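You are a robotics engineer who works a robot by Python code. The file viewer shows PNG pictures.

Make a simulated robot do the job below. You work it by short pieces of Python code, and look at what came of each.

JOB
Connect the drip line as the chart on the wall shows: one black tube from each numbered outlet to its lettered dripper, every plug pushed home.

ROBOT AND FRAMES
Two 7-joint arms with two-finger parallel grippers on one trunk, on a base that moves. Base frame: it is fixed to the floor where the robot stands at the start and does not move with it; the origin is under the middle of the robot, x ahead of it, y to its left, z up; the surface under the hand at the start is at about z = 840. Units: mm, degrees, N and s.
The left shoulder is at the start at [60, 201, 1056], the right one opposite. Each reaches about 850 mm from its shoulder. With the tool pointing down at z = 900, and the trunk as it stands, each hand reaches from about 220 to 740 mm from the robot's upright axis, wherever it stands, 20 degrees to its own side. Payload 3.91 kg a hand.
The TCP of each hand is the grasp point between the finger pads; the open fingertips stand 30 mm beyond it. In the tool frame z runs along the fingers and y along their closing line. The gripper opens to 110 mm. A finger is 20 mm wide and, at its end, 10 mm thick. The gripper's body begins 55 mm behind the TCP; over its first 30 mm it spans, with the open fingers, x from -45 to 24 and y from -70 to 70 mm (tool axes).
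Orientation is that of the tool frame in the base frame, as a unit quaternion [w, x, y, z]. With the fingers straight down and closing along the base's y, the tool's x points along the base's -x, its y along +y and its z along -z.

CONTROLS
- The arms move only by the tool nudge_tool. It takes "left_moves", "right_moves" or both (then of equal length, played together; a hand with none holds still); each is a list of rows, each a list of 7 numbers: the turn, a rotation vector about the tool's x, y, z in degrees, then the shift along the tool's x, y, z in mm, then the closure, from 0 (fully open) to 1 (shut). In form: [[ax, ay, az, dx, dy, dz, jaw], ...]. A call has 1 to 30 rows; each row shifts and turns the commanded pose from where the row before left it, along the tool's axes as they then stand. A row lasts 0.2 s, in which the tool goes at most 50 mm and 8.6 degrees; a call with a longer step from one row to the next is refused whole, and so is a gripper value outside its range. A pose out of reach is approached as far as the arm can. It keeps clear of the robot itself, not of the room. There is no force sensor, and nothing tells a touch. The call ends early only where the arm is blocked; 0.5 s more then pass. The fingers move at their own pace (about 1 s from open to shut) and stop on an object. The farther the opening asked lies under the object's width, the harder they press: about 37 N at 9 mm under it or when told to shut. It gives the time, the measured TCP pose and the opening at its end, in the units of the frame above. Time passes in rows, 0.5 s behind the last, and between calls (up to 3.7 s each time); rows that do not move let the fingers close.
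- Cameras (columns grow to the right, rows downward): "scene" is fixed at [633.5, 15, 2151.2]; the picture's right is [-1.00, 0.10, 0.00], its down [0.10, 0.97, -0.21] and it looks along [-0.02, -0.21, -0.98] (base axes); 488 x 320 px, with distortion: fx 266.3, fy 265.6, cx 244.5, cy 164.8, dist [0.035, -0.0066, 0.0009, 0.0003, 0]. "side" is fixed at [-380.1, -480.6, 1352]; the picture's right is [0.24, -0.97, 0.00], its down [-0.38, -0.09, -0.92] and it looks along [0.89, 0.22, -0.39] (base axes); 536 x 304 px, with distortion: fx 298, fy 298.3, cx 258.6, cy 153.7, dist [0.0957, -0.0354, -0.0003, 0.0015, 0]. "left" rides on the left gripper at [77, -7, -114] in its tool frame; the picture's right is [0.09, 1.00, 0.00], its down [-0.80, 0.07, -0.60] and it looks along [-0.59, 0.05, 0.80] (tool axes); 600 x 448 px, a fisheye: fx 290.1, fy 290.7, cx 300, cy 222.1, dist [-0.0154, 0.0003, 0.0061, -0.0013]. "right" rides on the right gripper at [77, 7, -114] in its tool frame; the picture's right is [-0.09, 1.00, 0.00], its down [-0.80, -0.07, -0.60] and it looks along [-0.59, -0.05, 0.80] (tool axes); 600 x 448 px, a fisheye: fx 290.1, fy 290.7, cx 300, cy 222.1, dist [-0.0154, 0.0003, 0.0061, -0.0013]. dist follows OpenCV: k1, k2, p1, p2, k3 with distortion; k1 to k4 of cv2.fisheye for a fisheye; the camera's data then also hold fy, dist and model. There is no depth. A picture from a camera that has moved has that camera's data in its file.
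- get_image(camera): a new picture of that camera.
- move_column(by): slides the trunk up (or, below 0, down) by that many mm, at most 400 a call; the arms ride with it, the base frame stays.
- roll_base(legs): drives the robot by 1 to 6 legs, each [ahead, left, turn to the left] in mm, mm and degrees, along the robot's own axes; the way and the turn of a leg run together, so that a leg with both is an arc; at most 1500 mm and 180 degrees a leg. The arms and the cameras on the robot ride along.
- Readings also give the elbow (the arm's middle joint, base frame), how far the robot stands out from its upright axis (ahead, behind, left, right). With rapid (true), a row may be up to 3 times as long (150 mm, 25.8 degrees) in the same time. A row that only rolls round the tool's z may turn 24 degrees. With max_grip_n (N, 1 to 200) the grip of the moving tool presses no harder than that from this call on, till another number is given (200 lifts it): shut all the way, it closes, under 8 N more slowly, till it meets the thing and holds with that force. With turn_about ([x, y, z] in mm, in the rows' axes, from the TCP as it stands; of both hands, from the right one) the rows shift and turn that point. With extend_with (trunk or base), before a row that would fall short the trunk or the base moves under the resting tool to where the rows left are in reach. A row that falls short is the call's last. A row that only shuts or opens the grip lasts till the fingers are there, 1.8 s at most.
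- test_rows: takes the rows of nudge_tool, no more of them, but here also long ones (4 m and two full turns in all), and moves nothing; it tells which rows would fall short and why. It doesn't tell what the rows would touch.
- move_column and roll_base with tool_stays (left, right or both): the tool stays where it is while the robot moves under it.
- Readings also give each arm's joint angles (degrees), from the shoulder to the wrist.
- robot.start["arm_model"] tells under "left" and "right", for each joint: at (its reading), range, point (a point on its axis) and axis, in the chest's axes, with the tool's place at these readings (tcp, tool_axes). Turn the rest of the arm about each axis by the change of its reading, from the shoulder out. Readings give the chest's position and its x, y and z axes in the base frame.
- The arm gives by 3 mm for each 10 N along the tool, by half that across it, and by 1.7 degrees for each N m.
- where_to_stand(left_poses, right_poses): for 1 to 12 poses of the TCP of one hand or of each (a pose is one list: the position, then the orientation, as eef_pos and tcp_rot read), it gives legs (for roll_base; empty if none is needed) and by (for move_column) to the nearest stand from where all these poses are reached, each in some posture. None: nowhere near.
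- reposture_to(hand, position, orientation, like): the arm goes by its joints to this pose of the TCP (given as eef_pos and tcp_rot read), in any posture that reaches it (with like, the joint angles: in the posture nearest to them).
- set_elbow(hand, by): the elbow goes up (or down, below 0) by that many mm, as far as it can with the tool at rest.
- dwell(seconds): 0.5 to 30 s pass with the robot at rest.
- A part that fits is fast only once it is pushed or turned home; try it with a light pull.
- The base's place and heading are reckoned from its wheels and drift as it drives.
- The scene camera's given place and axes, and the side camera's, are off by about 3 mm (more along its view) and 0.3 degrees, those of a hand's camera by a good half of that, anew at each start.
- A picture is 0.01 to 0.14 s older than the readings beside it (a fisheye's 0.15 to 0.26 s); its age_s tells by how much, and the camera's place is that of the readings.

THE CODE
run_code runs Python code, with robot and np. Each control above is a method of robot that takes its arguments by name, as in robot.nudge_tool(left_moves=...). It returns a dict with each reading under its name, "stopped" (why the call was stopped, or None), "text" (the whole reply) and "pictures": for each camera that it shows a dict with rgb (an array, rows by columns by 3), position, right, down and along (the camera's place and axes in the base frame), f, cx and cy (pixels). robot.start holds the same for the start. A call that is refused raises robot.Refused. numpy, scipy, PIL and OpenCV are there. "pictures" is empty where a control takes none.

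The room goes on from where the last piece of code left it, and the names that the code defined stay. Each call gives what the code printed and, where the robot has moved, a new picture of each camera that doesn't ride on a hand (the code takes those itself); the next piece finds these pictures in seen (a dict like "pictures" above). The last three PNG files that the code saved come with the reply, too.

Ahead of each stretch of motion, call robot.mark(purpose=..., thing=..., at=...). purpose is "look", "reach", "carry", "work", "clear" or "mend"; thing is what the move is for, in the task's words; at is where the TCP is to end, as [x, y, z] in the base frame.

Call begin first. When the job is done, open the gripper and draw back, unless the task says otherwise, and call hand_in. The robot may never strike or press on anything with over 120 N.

Request:
begin()

```text
The code runs in /workdir/runs/start0.
clock: 0.0
left_eef_pos: [446.4, 8.9, 1114.6]
left_tcp_rot: [-0.001, 0.0, 1.0, 0.0]
left_opening: 109.9
left_joint angles: [-36.6, 31.4, -2.3, 78.5, -15.4, 82.0, 38.3]
left_elbow: [198.5, 203.2, 1363.4]
right_eef_pos: [394.3, -359.3, 1172.2]
right_tcp_rot: [-0.002, 0.0, 1.0, 0.001]
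right_opening: 110.0
right_joint angles: [20.5, 3.9, 15.3, 82.8, -21.0, 91.4, -6.1]
right_elbow: [81.4, -326.3, 1371.1]
trunk travel left (down, up): [-500.0, 90.0]
robot x, y, heading: [-1.6, 3.3, 0.1]
stands out: [498.0, 287.0, 297.0, 429.0]
chest position: [2.8, -0.7, 1055.4]
chest axes: [[1.0, 0.0, -0.0015], [0.0, 1.0, 0.0008], [0.0015, -0.0008, 1.0]]
at 0 s; pictures: scene, side
```

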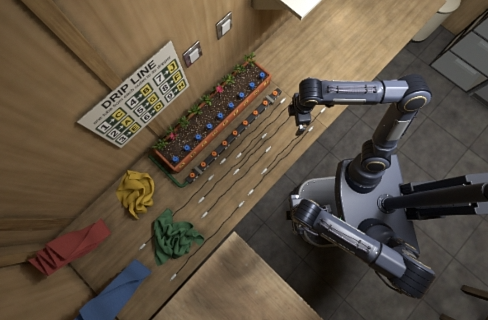

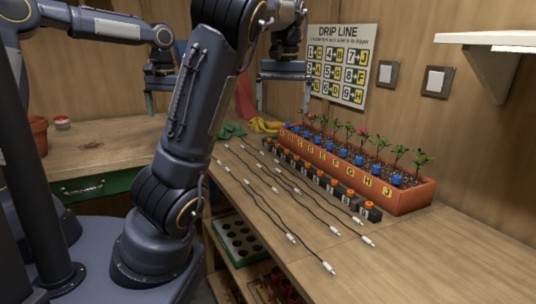

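```python
import numpy as np, cv2, json
from PIL import Image
print({k:(v if k not in('pictures',) else list(v.keys())) for k,v in robot.start.items()})
P={}
for c in ['scene','side','left','right']:
    r=robot.get_image(camera=c)
    P[c]=r['pictures'][c]
    print(c,{k:v for k,v in P[c].items() if k!='rgb'})
def up(p,name,s=3,box=None):
    im=p['rgb'] if isinstance(p,dict) else p
    if box: im=im[box[1]:box[3],box[0]:box[2]]
    Image.fromarray(cv2.resize(im,None,fx=s,fy=s,interpolation=cv2.INTER_CUBIC)).save(name)
up(P['side'],'side.png',4,(200,10,460,290))
up(P['left'],'left.png',2)
up(P['right'],'right.png',2)
```

```text
{'stopped': None, 'text': 'clock: 0.0\nleft_eef_pos: [446.4, 8.9, 1114.6]\nleft_tcp_rot: [-0.001, 0.0, 1.0, 0.0]\nleft_opening: 109.9\nleft_joint angles: [-36.6, 31.4, -2.3, 78.5, -15.4, 82.0, 38.3]\nleft_elbow: [198.5, 203.2, 1363.4]\nright_eef_pos: [394.3, -359.3, 1172.2]\nright_tcp_rot: [-0.002, 0.0, 1.0, 0.001]\nright_opening: 110.0\nright_joint angles: [20.5, 3.9, 15.3, 82.8, -21.0, 91.4, -6.1]\nright_elbow: [81.4, -326.3, 1371.1]\ntrunk travel left (down, up): [-500.0, 90.0]\nrobot x, y, heading: [-1.6, 3.3, 0.1]\nstands out: [498.0, 287.0, 297.0, 429.0]\nchest position: [2.8, -0.7, 1055.4]\nchest axes: [[1.0, 0.0, -0.0015], [0.0, 1.0, 0.0008], [0.0015, -0.0008, 1.0]]', 'clock': 0.0, 'left_eef_pos': [446.4, 8.9, 1114.6], 'left_tcp_rot': [-0.001, 0.0, 1.0, 0.0], 'left_opening': 109.9, 'left_joint angles': [-36.6, 31.4, -2.3, 78.5, -15.4, 82.0, 38.3], 'left_elbow': [198.5, 203.2, 1363.4], 'right_eef_pos': [394.3, -359.3, 1172.2], 'right_tcp_rot': [-0.002, 0.0, 1.0, 0.001], 'right_opening': 110.0, 'right_joint angles': [20.5, 3.9, 15.3, 82.8, -21.0, 91.4, -6.1], 'right_elbow': [81.4, -326.3, 1371.1], 'trunk travel left (down, up)': [-500.0,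 90.0], 'robot x, y, heading': [-1.6, 3.3, 0.1], 'stands out': [498.0, 287.0, 297.0, 429.0], 'chest position': [2.8, -0.7, 1055.4], 'chest axes': [[1.0, 0.0, -0.0015], [0.0, 1.0, 0.0008], [0.0015, -0.0008, 1.0]], 'pictures': ['scene', 'right', 'left', 'side'], 'arm_model': {'left': {'at': [-36.64, 31.42, -2.28, 78.55, -15.38, 81.99, 38.33], 'range': [[-129.0, 129.0], [-84.0, 118.0], [-147.0, 147.0], [2.0, 152.0], [-164.0, 164.0], [-115.0, 115.0], [-172.0, 172.0]], 'point': [[58.6, 146.9, -151.0], [58.4, 202.3, 0.2], [100.6, 202.4, 92.3], [199.3, 202.6, 307.4], [276.9, 141.3, 293.7], [441.7, 11.0, 264.6], [441.9, 10.9, 194.6]], 'axis': [[-0.0015, 0.3437, 0.9391], [0.5972, 0.7535, -0.2748], [-0.4169, -0.0011, -0.909], [0.5695, 0.7791, -0.2621], [-0.7771, 0.6142, 0.1372], [0.6202, 0.7845, 0.0006], [-0.002, 0.0008, 1.0]], 'slides': [False, False, False, False, False, False, False], 'tcp': [442.1, 10.8, 59.6], 'tool_axes': [[-1.0, 0.0, -0.002], [0.0, 1.0, -0.0008], [0.002, -0.0008, -1.0]]}, 'right': {'at': [20.47, 3.86, 15.29, 82.8, -20.96, 91.43, -6.14], 'range': [[-129.0, 129.0], [-84.0, 118.0], [-147.0, 147.0], [2.0, 152.0], [-164.0, 164.0], [-115.0, 115.0], [-172.0, 172.0]], 'point': [[58.6, -145.5, -150.8], [58.4, -200.6, 0.5], [64.6, -237.4, 94.7], [79.2, -323.4, 314.7], [178.4, -334.1, 317.4], [389.3, -356.8, 323.2], [389.4, -356.8, 253.2]], 'axis': [[0.0015, 0.3421, -0.9397], [0.3492, 0.8803, 0.3211], [0.0616, -0.3635, 0.9296], [0.0903, 0.9295, 0.3575], [0.9939, -0.107, 0.0272], [0.107, 0.9943, -0.0001], [0.0022, -0.0003, -1.0]], 'slides': [False, False, False, False, False, False, False], 'tcp': [389.7, -356.9, 118.2], 'tool_axes': [[-1.0, 0.0001, -0.0022], [0.0001, 1.0, -0.0003], [0.0022, -0.0003, -1.0]]}}}
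scene {'position': array([ 633.5,   15. , 2151.2]), 'right': array([-0.9951,  0.0985,  0.    ]), 'down': array([ 0.0963,  0.9732, -0.2087]), 'along': array([-0.0206, -0.2077, -0.978 ]), 'f': 266.3, 'cx': 244.5, 'cy': 164.8, 'fy': 265.6, 'dist': array([ 0.035 , -0.0066,  0.0009,  0.0003,  0.    ]), 'model': 'radial', 'age_s': 0.09}
side {'position': array([-380.1, -480.6, 1352. ]), 'right': array([ 0.2385, -0.9711,  0.    ]), 'down': array([-0.3806, -0.0935, -0.92  ]), 'along': array([ 0.8934,  0.2194, -0.392 ]), 'f': 298.0, 'cx': 258.6, 'cy': 153.7, 'fy': 298.3, 'dist': array([ 0.0957, -0.0354, -0.0003,  0.0015,  0.    ]), 'model': 'radial', 'age_s': 0.089}
left {'position': array([ 369.2,    2.9, 1227.6]), 'right': array([-0.0888,  0.996 ,  0.0015]), 'down': array([0.8011, 0.0706, 0.5944]), 'along': array([ 0.5919,  0.054 , -0.8042]), 'f': 290.1, 'cx': 300.0, 'cy': 222.1, 'fy': 290.7, 'dist': array([-0.0154,  0.0003,  0.0061, -0.0013]), 'model': 'fisheye', 'age_s': 0.172}
right {'position': array([ 316.8, -351.3, 1287.3]), 'right': array([8.660e-02, 9.962e-01, 5.000e-04]), 'down': array([ 0.8022, -0.07  ,  0.5929]), 'along': array([ 0.5907, -0.051 , -0.8052]), 'f': 290.1, 'cx': 300.0, 'cy': 222.1, 'fy': 290.7, 'dist': array([-0.0154,  0.0003,  0.0061, -0.0013]), 'model': 'fisheye', 'age_s': 0.184}
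at 0 s; pictures: side.png, left.png, right.png
```

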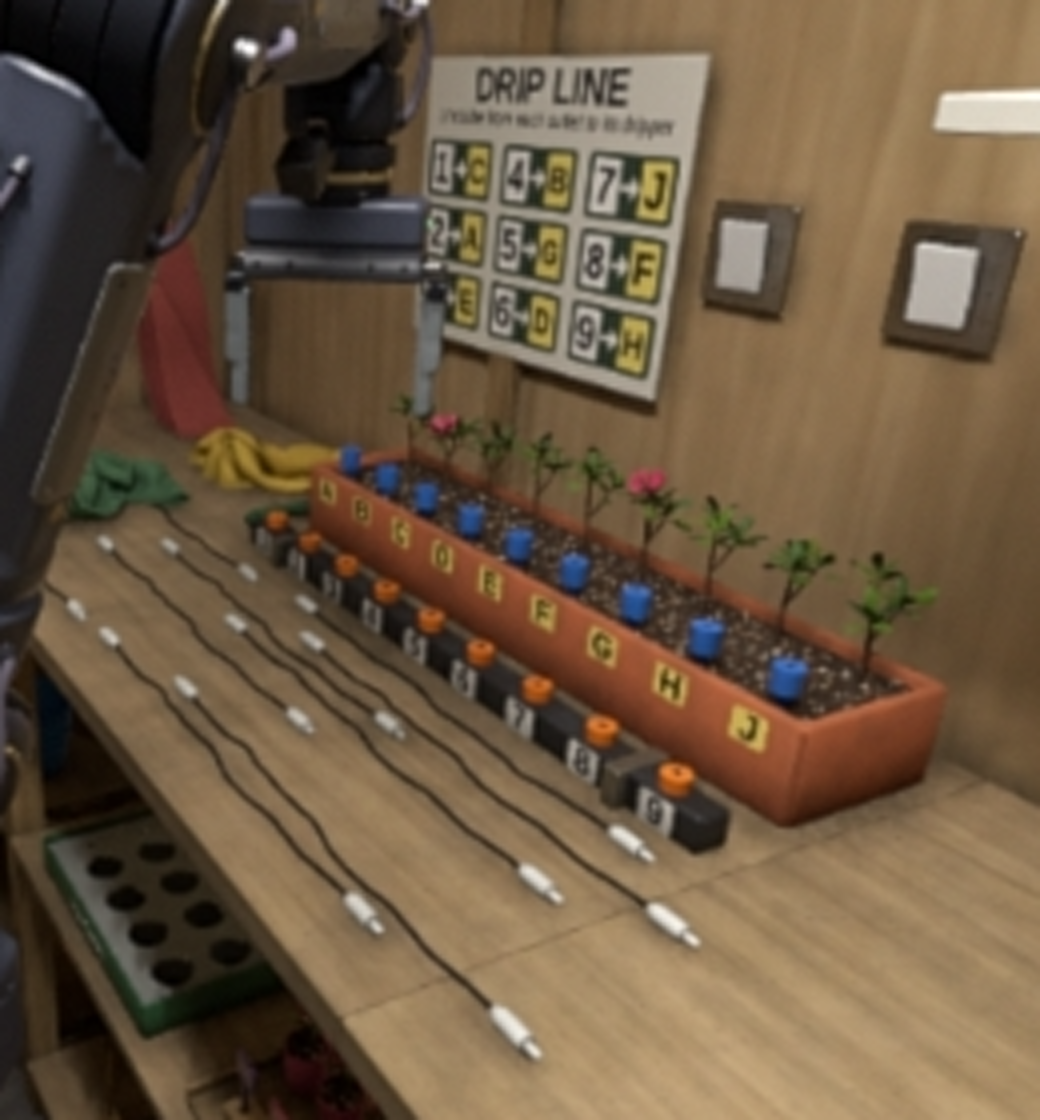

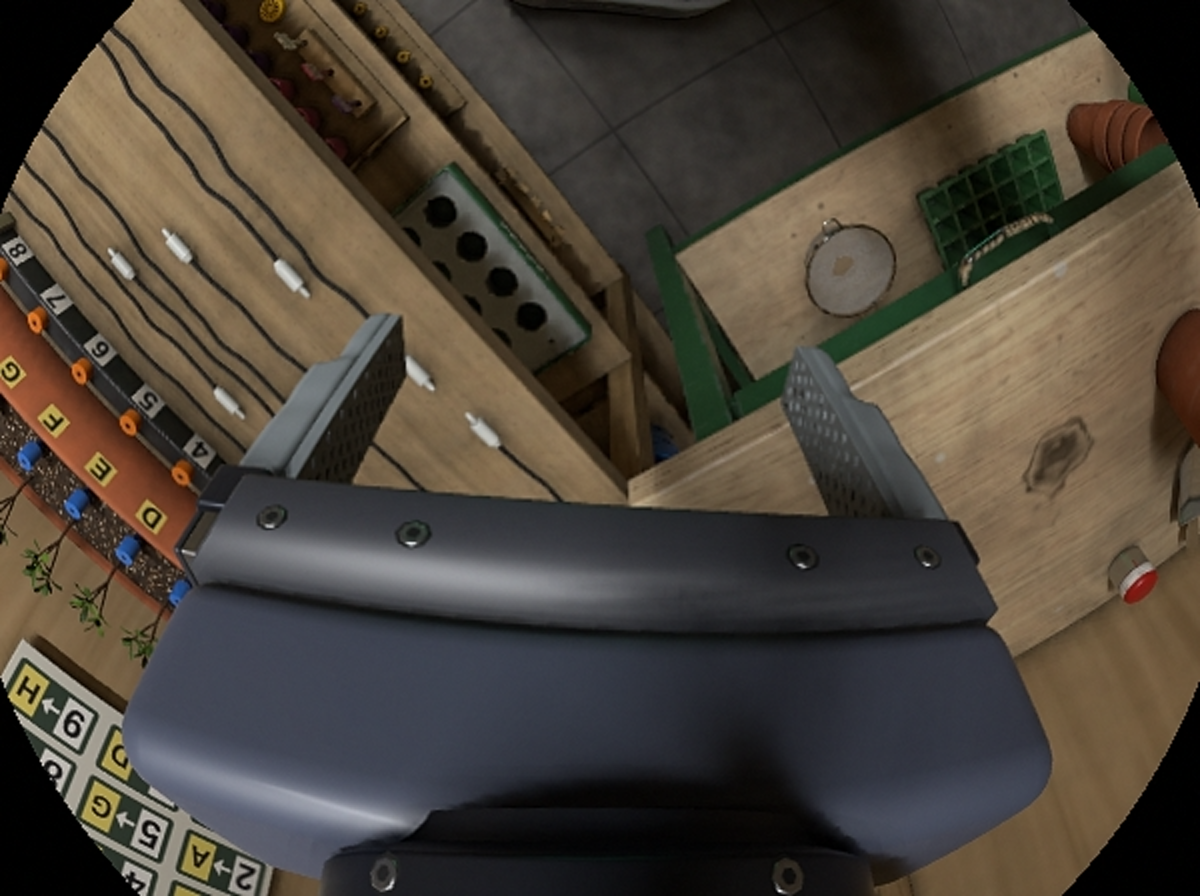

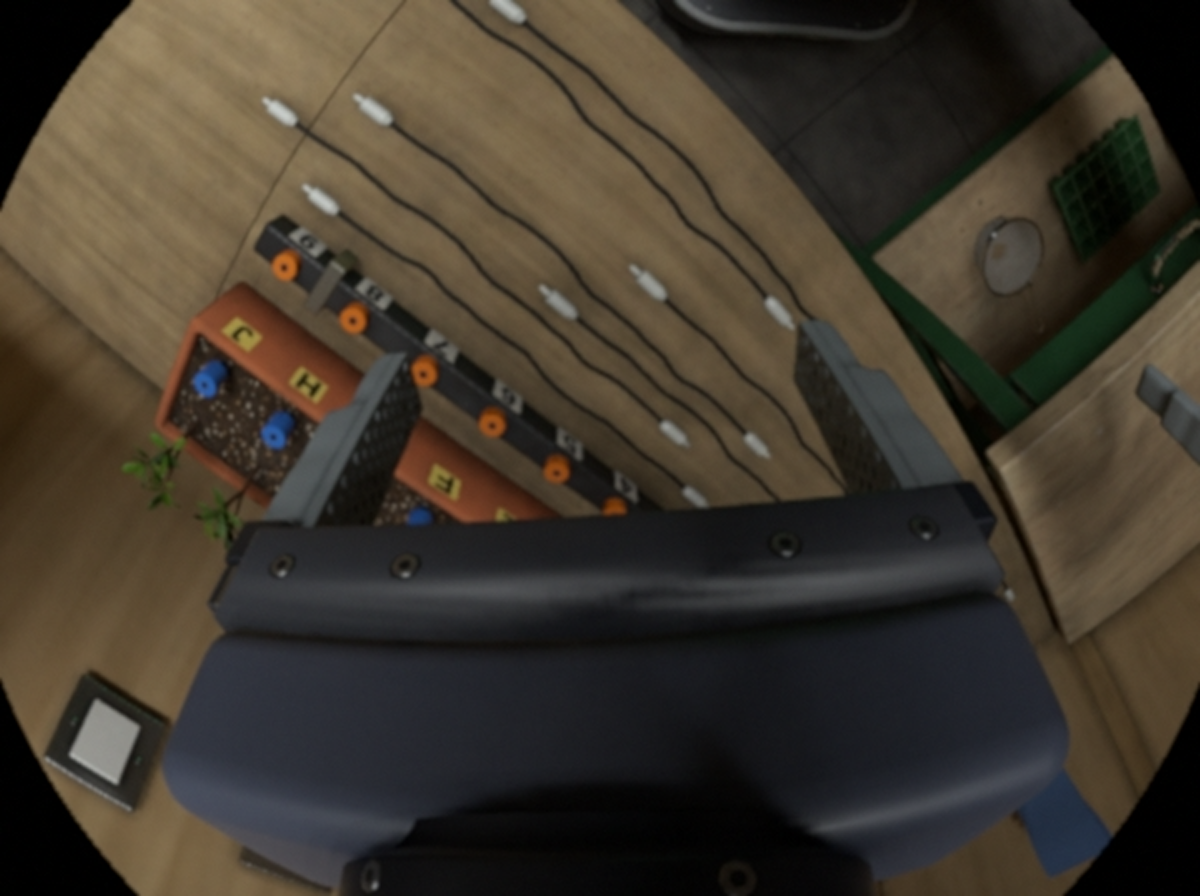

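```python
up(P['scene'],'scene.png',5,(120,40,350,295))
up(P['scene'],'chart.png',8,(70,30,200,155))
up(P['scene'],'scene_all.png',3)
```

```text
at 0 s; pictures: scene.png, chart.png, scene_all.png
```

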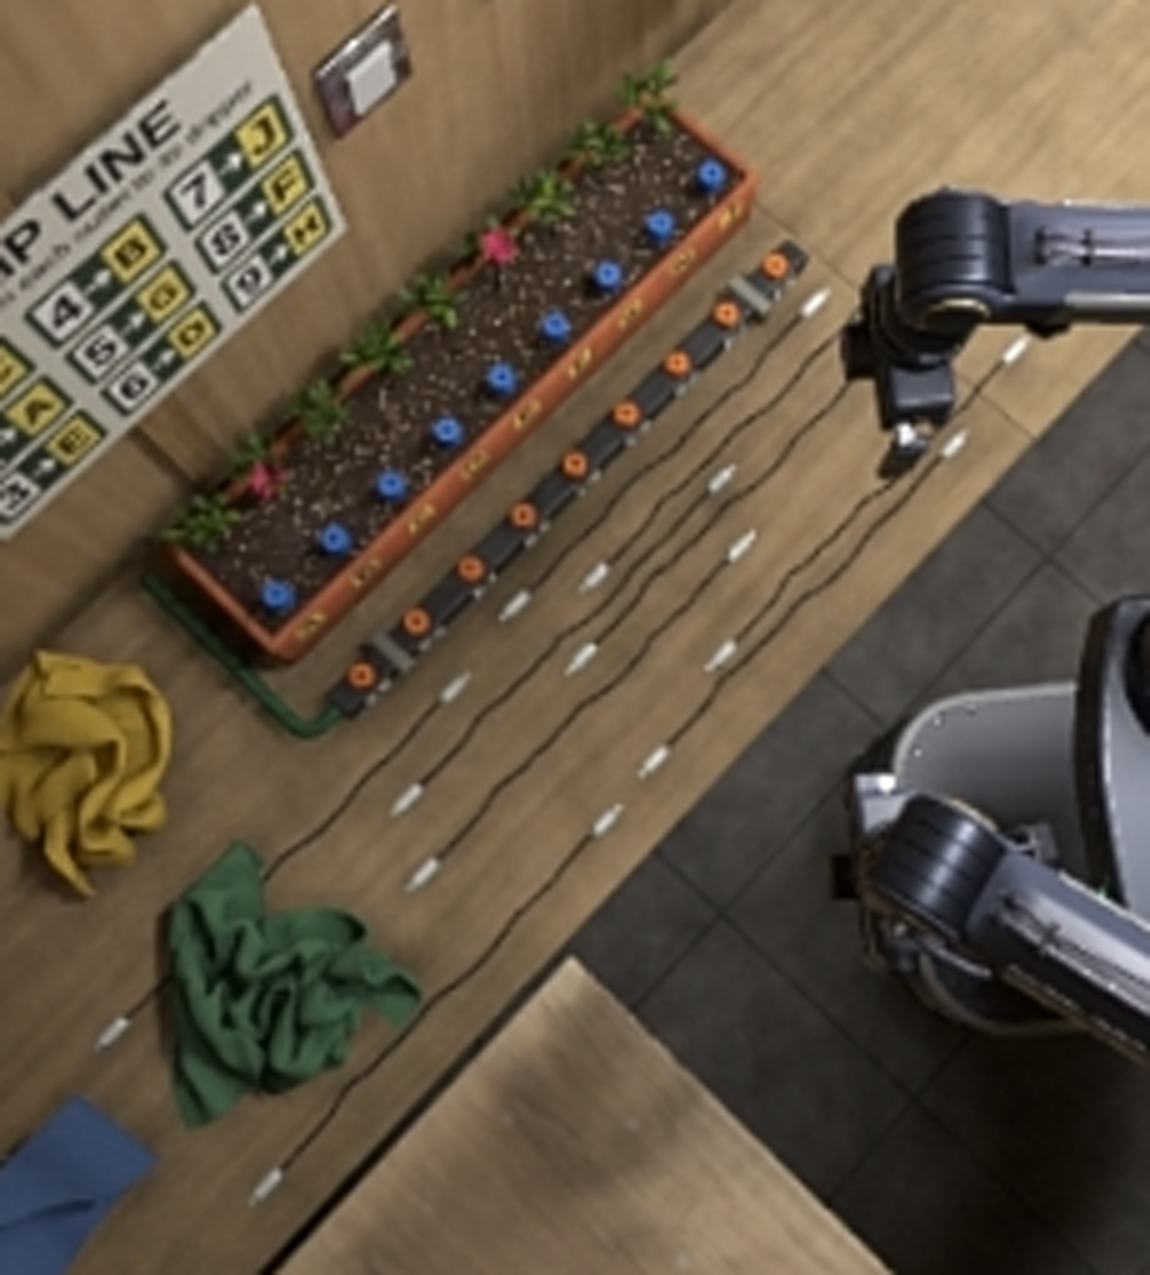

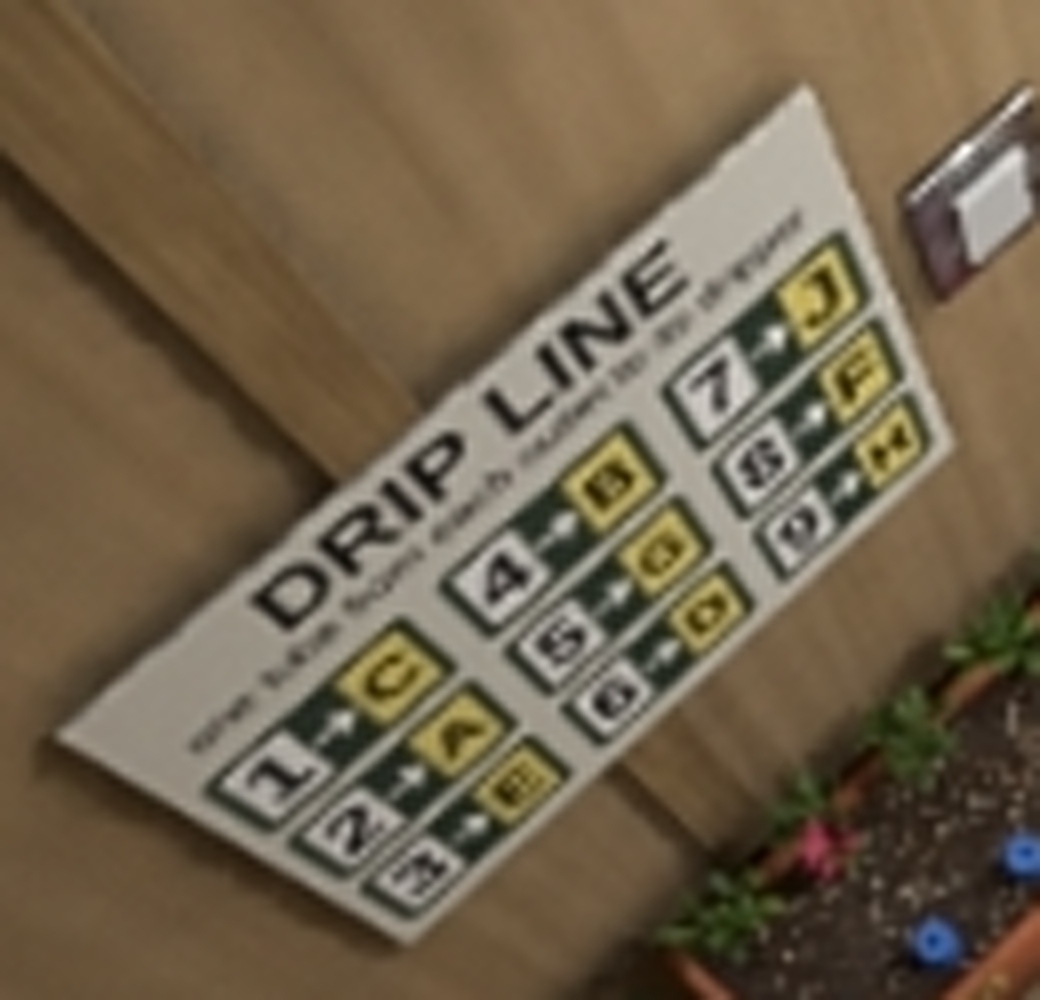

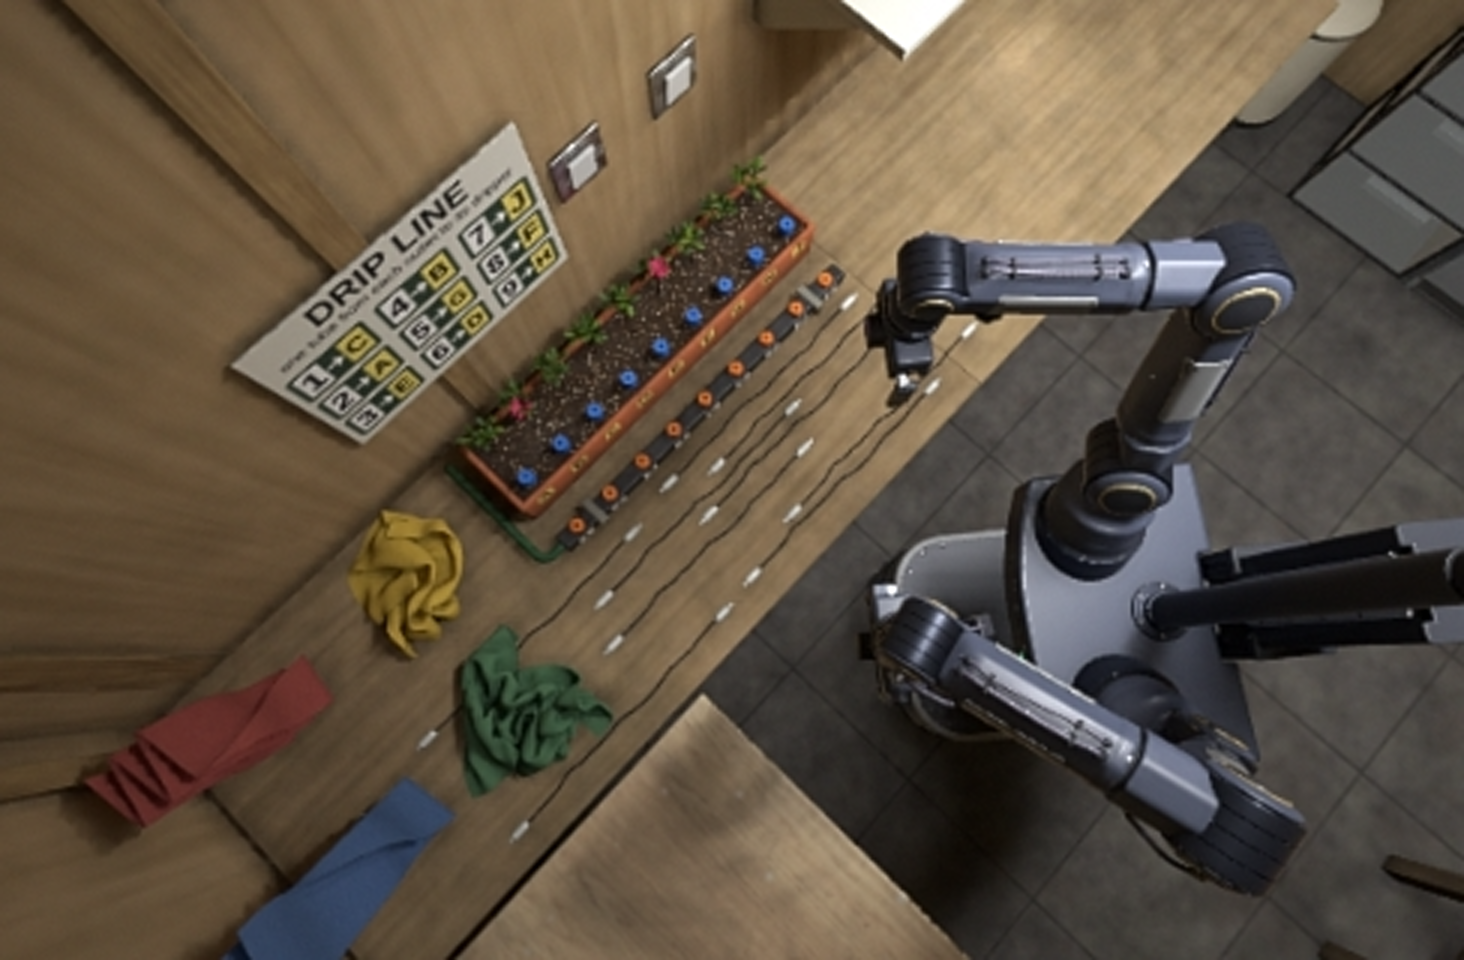

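```python
from scipy.spatial.transform import Rotation as Rot, Slerp
from scipy.optimize import least_squares
np.set_printoptions(precision=1,suppress=True,linewidth=160)
def camR(p):
    R=np.array([p['right'],p['down'],p['along']],float)
    U,S,Vt=np.linalg.svd(R); return U@Vt
def Kmat(p): return np.array([[p['f'],0,p['cx']],[0,p['fy'],p['cy']],[0,0,1.]])
def proj(p,X):
    X=np.atleast_2d(np.array(X,float)); c=(X-p['position'])@camR(p).T
    d=p['dist']
    if p['model']=='fisheye':
        r=np.hypot(c[:,0],c[:,1]); th=np.arctan2(r,c[:,2])
        td=th*(1+d[0]*th**2+d[1]*th**4+d[2]*th**6+d[3]*th**8)
        s=td/np.maximum(r,1e-9); x=c[:,0]*s; y=c[:,1]*s
    else:
        a=c[:,0]/c[:,2]; b=c[:,1]/c[:,2]; r2=a*a+b*b
        k=1+d[0]*r2+d[1]*r2**2+d[4]*r2**3
        x=a*k+2*d[2]*a*b+d[3]*(r2+2*a*a); y=b*k+d[2]*(r2+2*b*b)+2*d[3]*a*b
    return np.c_[p['f']*x+p['cx'],p['fy']*y+p['cy']]
def ray(p,uv):
    uv=np.atleast_2d(np.array(uv,float)); d=p['dist']
    x=(uv[:,0]-p['cx'])/p['f']; y=(uv[:,1]-p['cy'])/p['fy']
    if p['model']=='fisheye':
        td=np.hypot(x,y); th=td.copy()
        for _ in range(20): th=td/(1+d[0]*th**2+d[1]*th**4+d[2]*th**6+d[3]*th**8)
        s=np.sin(th)/np.maximum(td,1e-9); c=np.c_[x*s,y*s,np.cos(th)]
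    else:
        a,b=x.copy(),y.copy()
        for _ in range(30):
            r2=a*a+b*b; k=1+d[0]*r2+d[1]*r2**2+d[4]*r2**3
            a,b=(x-(2*d[2]*a*b+d[3]*(r2+2*a*a)))/k,(y-(d[2]*(r2+2*b*b)+2*d[3]*a*b))/k
        c=np.c_[a,b,np.ones_like(a)]; c/=np.linalg.norm(c,axis=1)[:,None]
    return c@camR(p)
def onz(p,uv,z):
    r=ray(p,uv); t=(z-p['position'][2])/r[:,2]; return p['position']+r*t[:,None]
def tri(obs):
    A=np.zeros((3,3)); b=np.zeros(3)
    for p,uv in obs:
        r=ray(p,uv)[0]; M=np.eye(3)-np.outer(r,r); A+=M; b+=M@p['position']
    X=np.linalg.solve(A,b)
    f=lambda X: np.concatenate([(proj(p,X)[0]-uv) for p,uv in obs])
    s=least_squares(f,X); return s.x,s.fun
def z2p(xy,s,o=(0,0)): return (np.array(xy,float)+0.5)/s-0.5+np.array(o)
sc=lambda *xy: z2p(xy,5,(120,40)); sd=lambda *xy: z2p(xy,4,(200,10)); hc=lambda *xy: z2p(xy,2)
o_sc=[(361,675),(416,621),(471,567),(523,515),(575,463),(626,413),(677,363),(727,313),(776,265)]
o_sd=[(277,516),(310,538),(347,561),(387,587),(431,615),(481,647),(538,683),(602,724),(677,772)]
o_r={9:(285,267),8:(353,320),7:(424,372),6:(492,424),5:(556,470)}
for i in range(9):
    obs=[(P['scene'],sc(*o_sc[i])),(P['side'],sd(*o_sd[i]))]
    if i+1 in o_r: obs.append((P['right'],hc(*o_r[i+1])))
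    print(i+1,*tri(obs))
d_sc=[(277,594),(334,538),(390,484),(446,430),(501,377),(554,325),(607,274),(660,223),(711,174)]
d_sd=[(351,450),(388,468),(427,487),(471,509),(519,533),(574,559),(636,591),(707,625),(788,666)]
for i in range(9):
    print('ABCDEFGHJ'[i],*tri([(P['scene'],sc(*d_sc[i])),(P['side'],sd(*d_sd[i]))]))
pl=[((815,303),(627,841),(322,201)),((515,603),(307,604),(695,496)),((596,577),(313,641),(674,433)),((582,658),(236,623),(756,445)),((720,478),(389,722),(560,304)),((741,545),(299,717),(651,285)),((722,655),(186,686),(779,312))]
for a,b,c in pl:
    print(*tri([(P['scene'],sc(*a)),(P['side'],sd(*b)),(P['right'],hc(*c))]))
```

```text
1 [ 862.7 -226.6  886.8] [ 0.3  0.7  0.7 -0.2]
2 [ 806.9 -274.7  885.7] [ 0.3  0.8  0.7 -0.2]
3 [ 749.8 -323.4  886.4] [ 0.3  0.8  0.7 -0.2]
4 [ 694.7 -371.3  885.6] [ 0.3  0.8  0.7 -0.2]
5 [ 636.6 -418.8  885.5] [ 0.7  1.   0.6  0.2 -0.   0.3]
6 [ 582.  -466.6  885.7] [ 0.5  1.   0.6 -0.1 -0.   0.1]
7 [ 526.  -514.2  885.6] [ 0.3  1.2  0.3 -0.  -0.2  0.1]
8 [ 471.1 -562.7  886. ] [ 0.   1.3  0.6 -0.3 -0.1 -0.1]
9 [ 415.9 -611.2  884.8] [-0.2  1.2  0.5 -0.3 -0.1 -0.1]
A [ 924.1 -298.5  951.2] [ 0.2  0.7  0.7 -0.2]
B [ 869.1 -347.2  950.6] [ 0.2  0.7  0.6 -0.2]
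C [ 813.9 -394.5  950.9] [ 0.2  0.7  0.6 -0.2]
D [ 757.7 -442.7  950.5] [ 0.2  0.8  0.7 -0.2]
E [ 701.3 -490.3  950.5] [ 0.2  1.   0.7 -0.3]
F [ 646.2 -538.4  950.8] [ 0.2  1.   0.7 -0.3]
G [ 590.1 -586.8  949.1] [ 0.2  1.1  0.7 -0.3]
H [ 533.2 -635.   949.7] [ 0.2  1.2  0.7 -0.3]
J [ 477.5 -683.1  948.2] [ 0.2  1.2  0.6 -0.3]
[ 375.5 -581.   849.4] [-0.4  1.4  1.1 -0.6  0.2 -0.4]
[ 710.2 -289.5  850.6] [ 0.7  1.1  0.5  0.1 -0.2  0.2]
[ 629.1 -310.1  851.2] [ 0.2  0.8  0.5 -0.2 -0.1 -0.1]
[ 650.5 -230.2  850.6] [ 0.2  0.5  0.6 -0.1  0.1 -0. ]
[ 493.3 -399.3  851.8] [ 0.2  1.2  0.6 -0.3 -0.1 -0.1]
[ 482.1 -325.6  853.3] [-0.1  1.3  0.7 -0.5 -0.1 -0.2]
[ 512.2 -218.4  851.8] [ 0.2  0.7  0.6 -0.2  0.  -0.1]
at 0 s; pictures: none, as the robot has not moved
```

```python
TH=np.radians(-49.28)
RB=Rot.from_euler('z',TH).as_matrix()   # bench -> base
def b2w(X): return np.array(X,float)@RB.T
def w2b(X): return np.array(X,float)@RB
def ortho(p,z,xr,yr,s=1.0,grid=100,name=None):
    xs=np.arange(xr[1],xr[0],-1/s); ys=np.arange(yr[1],yr[0],-1/s)
    Y,X=np.meshgrid(ys,xs)
    W=b2w(np.c_[X.ravel(),Y.ravel(),np.full(X.size,z)])
    uv=proj(p,W).astype(np.float32)
    im=cv2.remap(p['rgb'],uv[:,0].reshape(X.shape),uv[:,1].reshape(X.shape),cv2.INTER_CUBIC)
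    if grid:
        for x in np.arange(np.ceil(xr[0]/grid)*grid,xr[1],grid):
            r=int((xr[1]-x)*s); cv2.line(im,(0,r),(12,r),(255,255,0),1); cv2.putText(im,str(int(x)),(14,r+4),0,0.4,(255,255,0),1)
            for y in np.arange(np.ceil(yr[0]/grid)*grid,yr[1],grid):
                c=int((yr[1]-y)*s); cv2.drawMarker(im,(c,r),(0,255,255),cv2.MARKER_CROSS,5,1)
        for y in np.arange(np.ceil(yr[0]/grid)*grid,yr[1],grid):
            c=int((yr[1]-y)*s); cv2.putText(im,str(int(y)),(c-12,12),0,0.4,(255,255,0),1)
    if name: Image.fromarray(im).save(name)
    return im
ortho(P['scene'],850,(-400,1100),(-700,1200),0.8,name='top.png')
ortho(P['scene'],850,(380,950),(-300,1050),1.2,name='top2.png')
ortho(P['right'],850,(380,950),(-300,500),1.8,name='top3.png')
print(w2b([[862.7,-226.6,886],[415.9,-611.2,886],[924.1,-298.5,950],[477.5,-683.1,950]]))
```

```text
[[734.5 506.  886. ]
 [734.6 -83.5 886. ]
 [829.1 505.7 950. ]
 [829.2 -83.7 950. ]]
at 0 s; pictures: top.png, top2.png, top3.png
```

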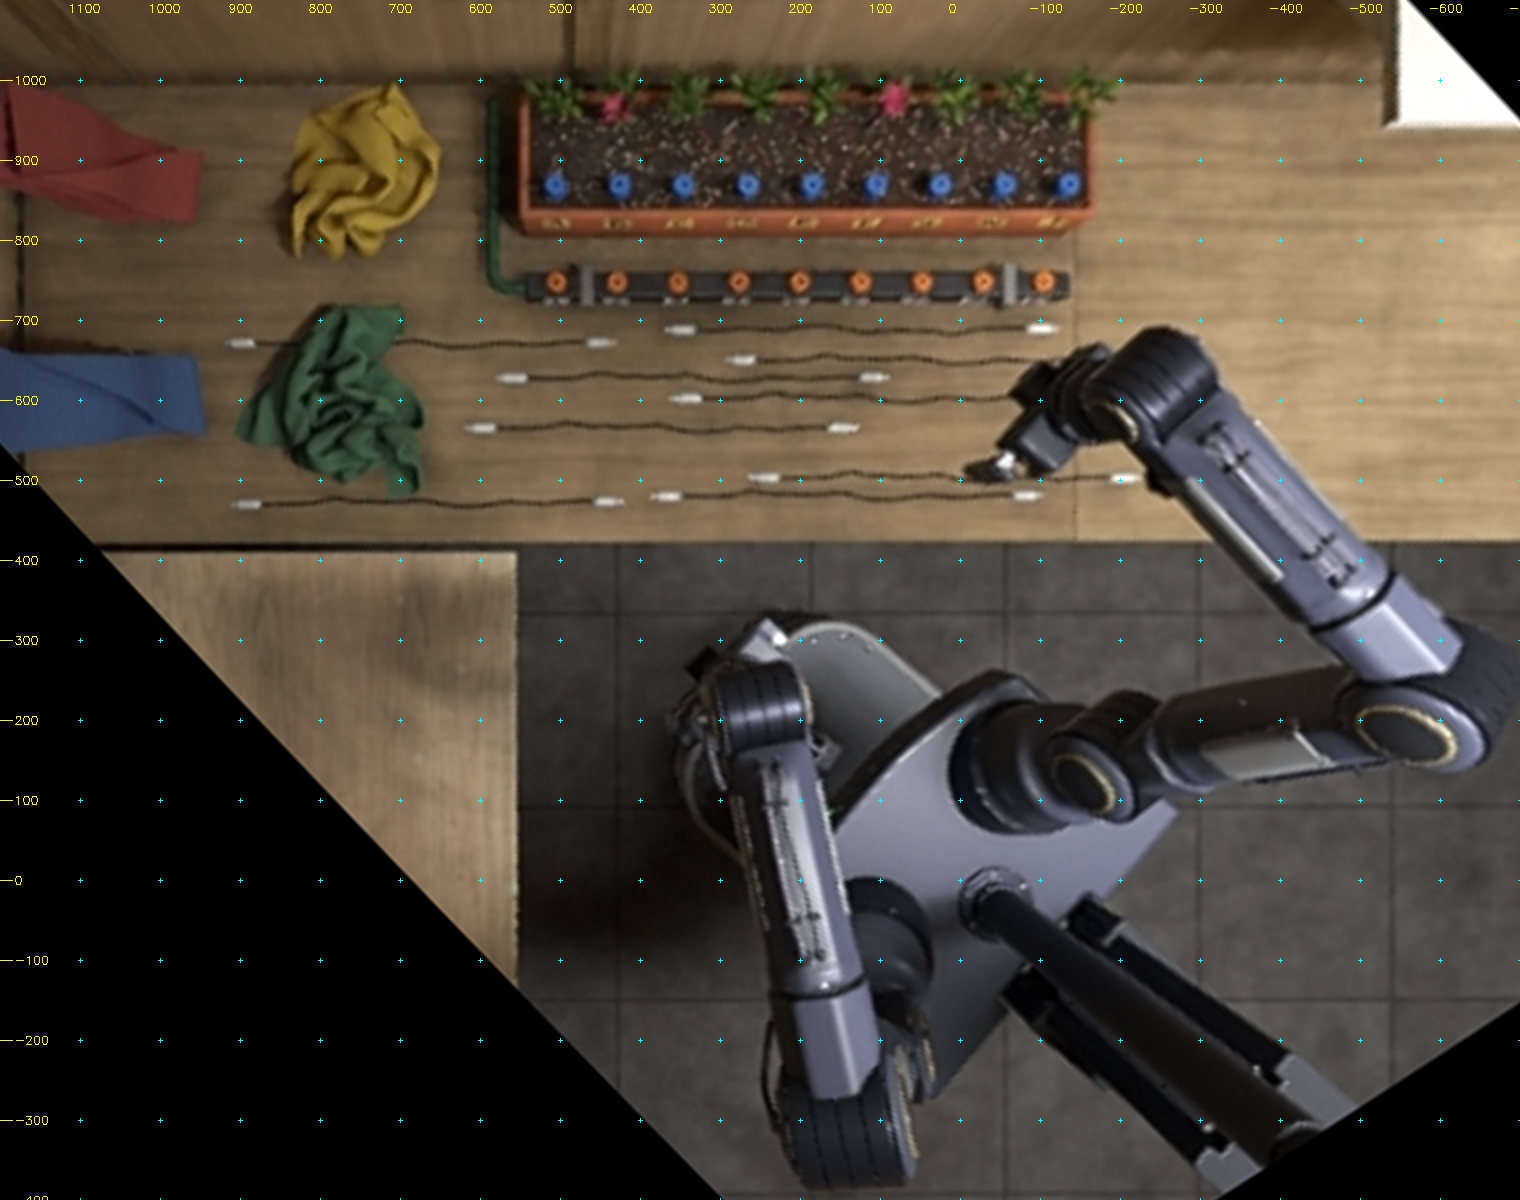

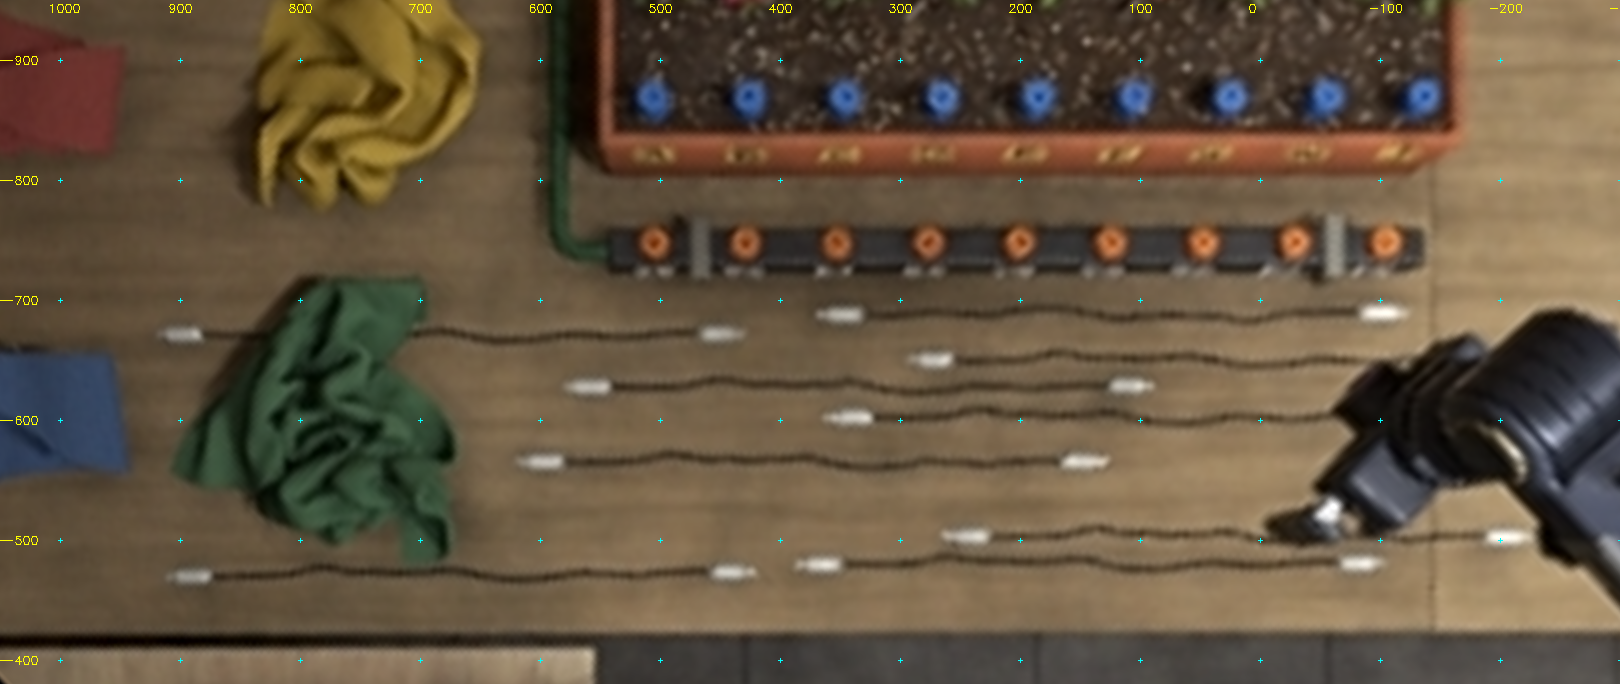

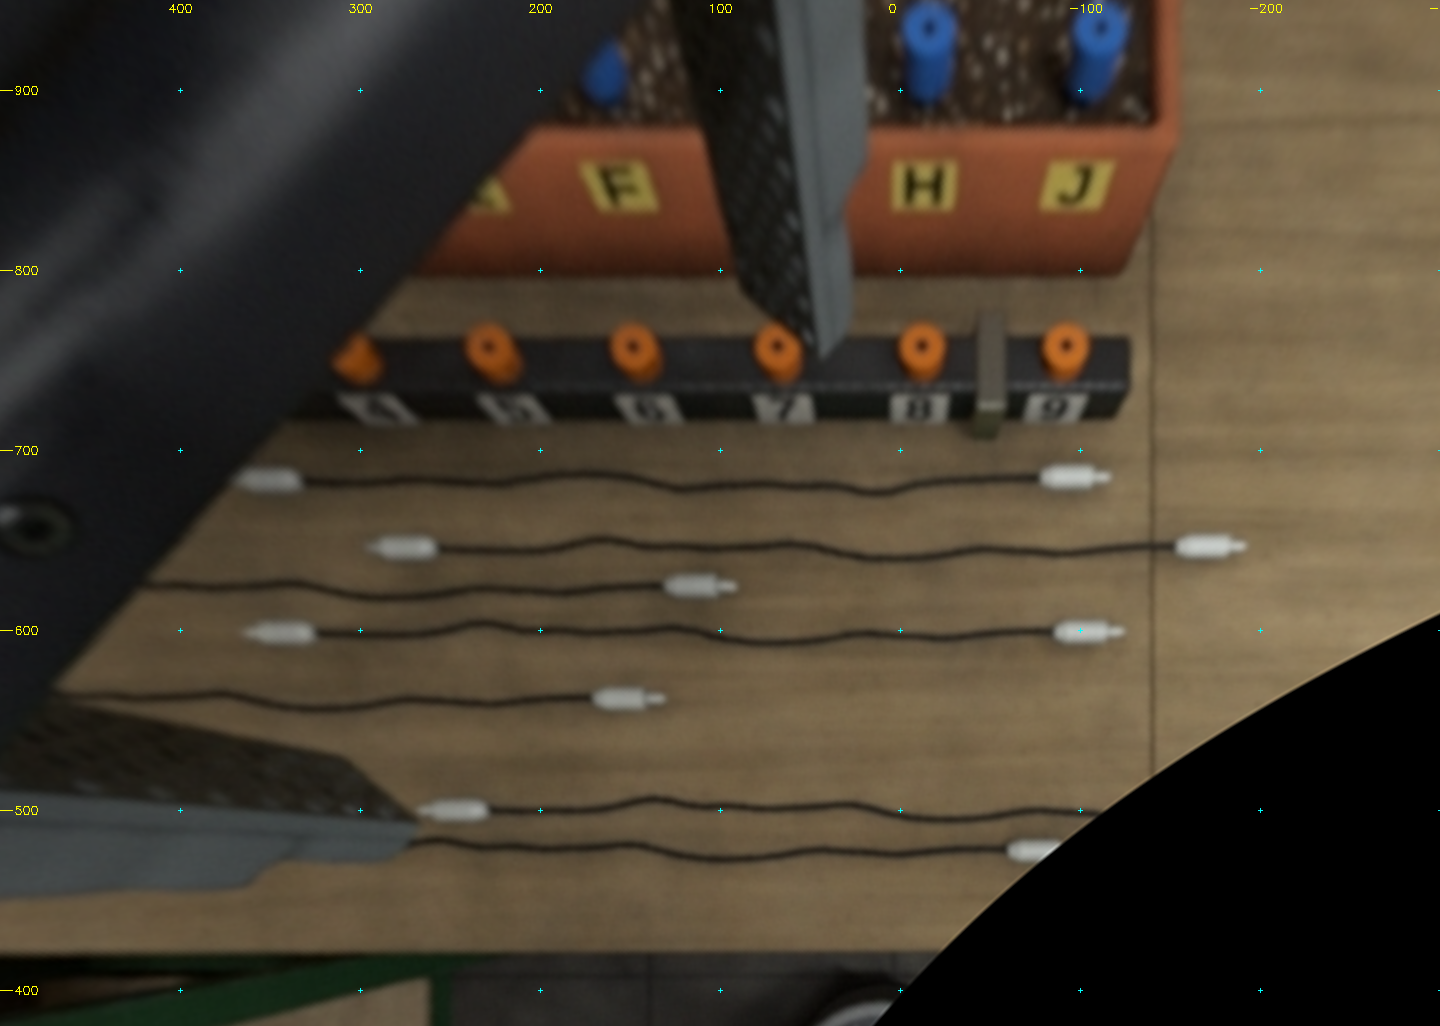

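```python
AM=robot.start['arm_model']
def rotm(a,t):
    K=np.array([[0,-a[2],a[1]],[a[2],0,-a[0]],[-a[1],a[0],0]]); return np.eye(3)+np.sin(t)*K+(1-np.cos(t))*K@K
MOD={}
for h in ['left','right']:
    m=AM[h]; ax=np.array(m['axis']); ax/=np.linalg.norm(ax,axis=1)[:,None]
    T=np.array(m['tool_axes']); 
    MOD[h]=dict(at=np.array(m['at']),rng=np.array(m['range']),pt=np.array(m['point']),ax=ax,tcp=np.array(m['tcp']),R=T.T)
def fk(h,q):
    m=MOD[h]; R=np.eye(3); t=np.zeros(3); pts=[]; axs=[]
    d=np.radians(np.array(q)-m['at'])
    for i in range(7):
        pts.append(R@m['pt'][i]+t); axs.append(R@m['ax'][i])
        Ri=rotm(m['ax'][i],d[i]); t=R@(m['pt'][i]-Ri@m['pt'][i])+t; R=R@Ri
    return R@m['tcp']+t,R@m['R'],np.array(pts),np.array(axs)
for h in MOD:
    p,R,pts,axs=fk(h,np.zeros(7)); print(h,p,'\n',R.round(2),'\n',pts,'\n',np.round(axs*100))
    p,R,pts,axs=fk(h,MOD[h]['at']); print(np.linalg.norm(np.diff(np.vstack([pts,p]),axis=0),axis=1))
ortho(P['scene'],250,(-400,600),(-500,700),1,name='base.png')
up(P['side'],'side_all.png',3)
```

```text
left [ 57.1 496.1 803. ] 
 [[ 1.   0.  -0. ]
 [-0.   0.9  0.3]
 [ 0.  -0.3  0.9]] 
 [[  58.6  146.9 -151. ]
 [  58.4  202.3    0.2]
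 [  58.2  237.1   95.3]
 [  57.9  318.4  317.6]
 [  57.8  352.8  411.3]
 [  57.4  425.6  610.5]
 [  57.3  449.7  676.3]] 
 [[ -0.  34.  94.]
 [  0.  94. -34.]
 [  0. -34. -94.]
 [  0.  94. -34.]
 [  0. -34. -94.]
 [  0.  94. -34.]
 [  0. -34. -94.]]
[161.  101.3 236.7  99.8 212.1  70.  135. ]
right [  57.1 -493.1  803.9] 
 [[ 1.  -0.  -0. ]
 [ 0.   0.9 -0.3]
 [ 0.   0.3  0.9]] 
 [[  58.6 -145.5 -150.8]
 [  58.4 -200.6    0.5]
 [  58.2 -235.2   95.7]
 [  57.9 -316.2  318.1]
 [  57.7 -350.4  411.9]
 [  57.4 -422.9  611.3]
 [  57.3 -446.9  677.1]] 
 [[  0.  34. -94.]
 [ -0.  94.  34.]
 [ -0. -34.  94.]
 [ -0.  94.  34.]
 [ -0. -34.  94.]
 [ -0.  94.  34.]
 [ -0. -34.  94.]]
[161.  101.3 236.7  99.8 212.2  70.  135. ]
at 0 s; pictures: base.png, side_all.png
```

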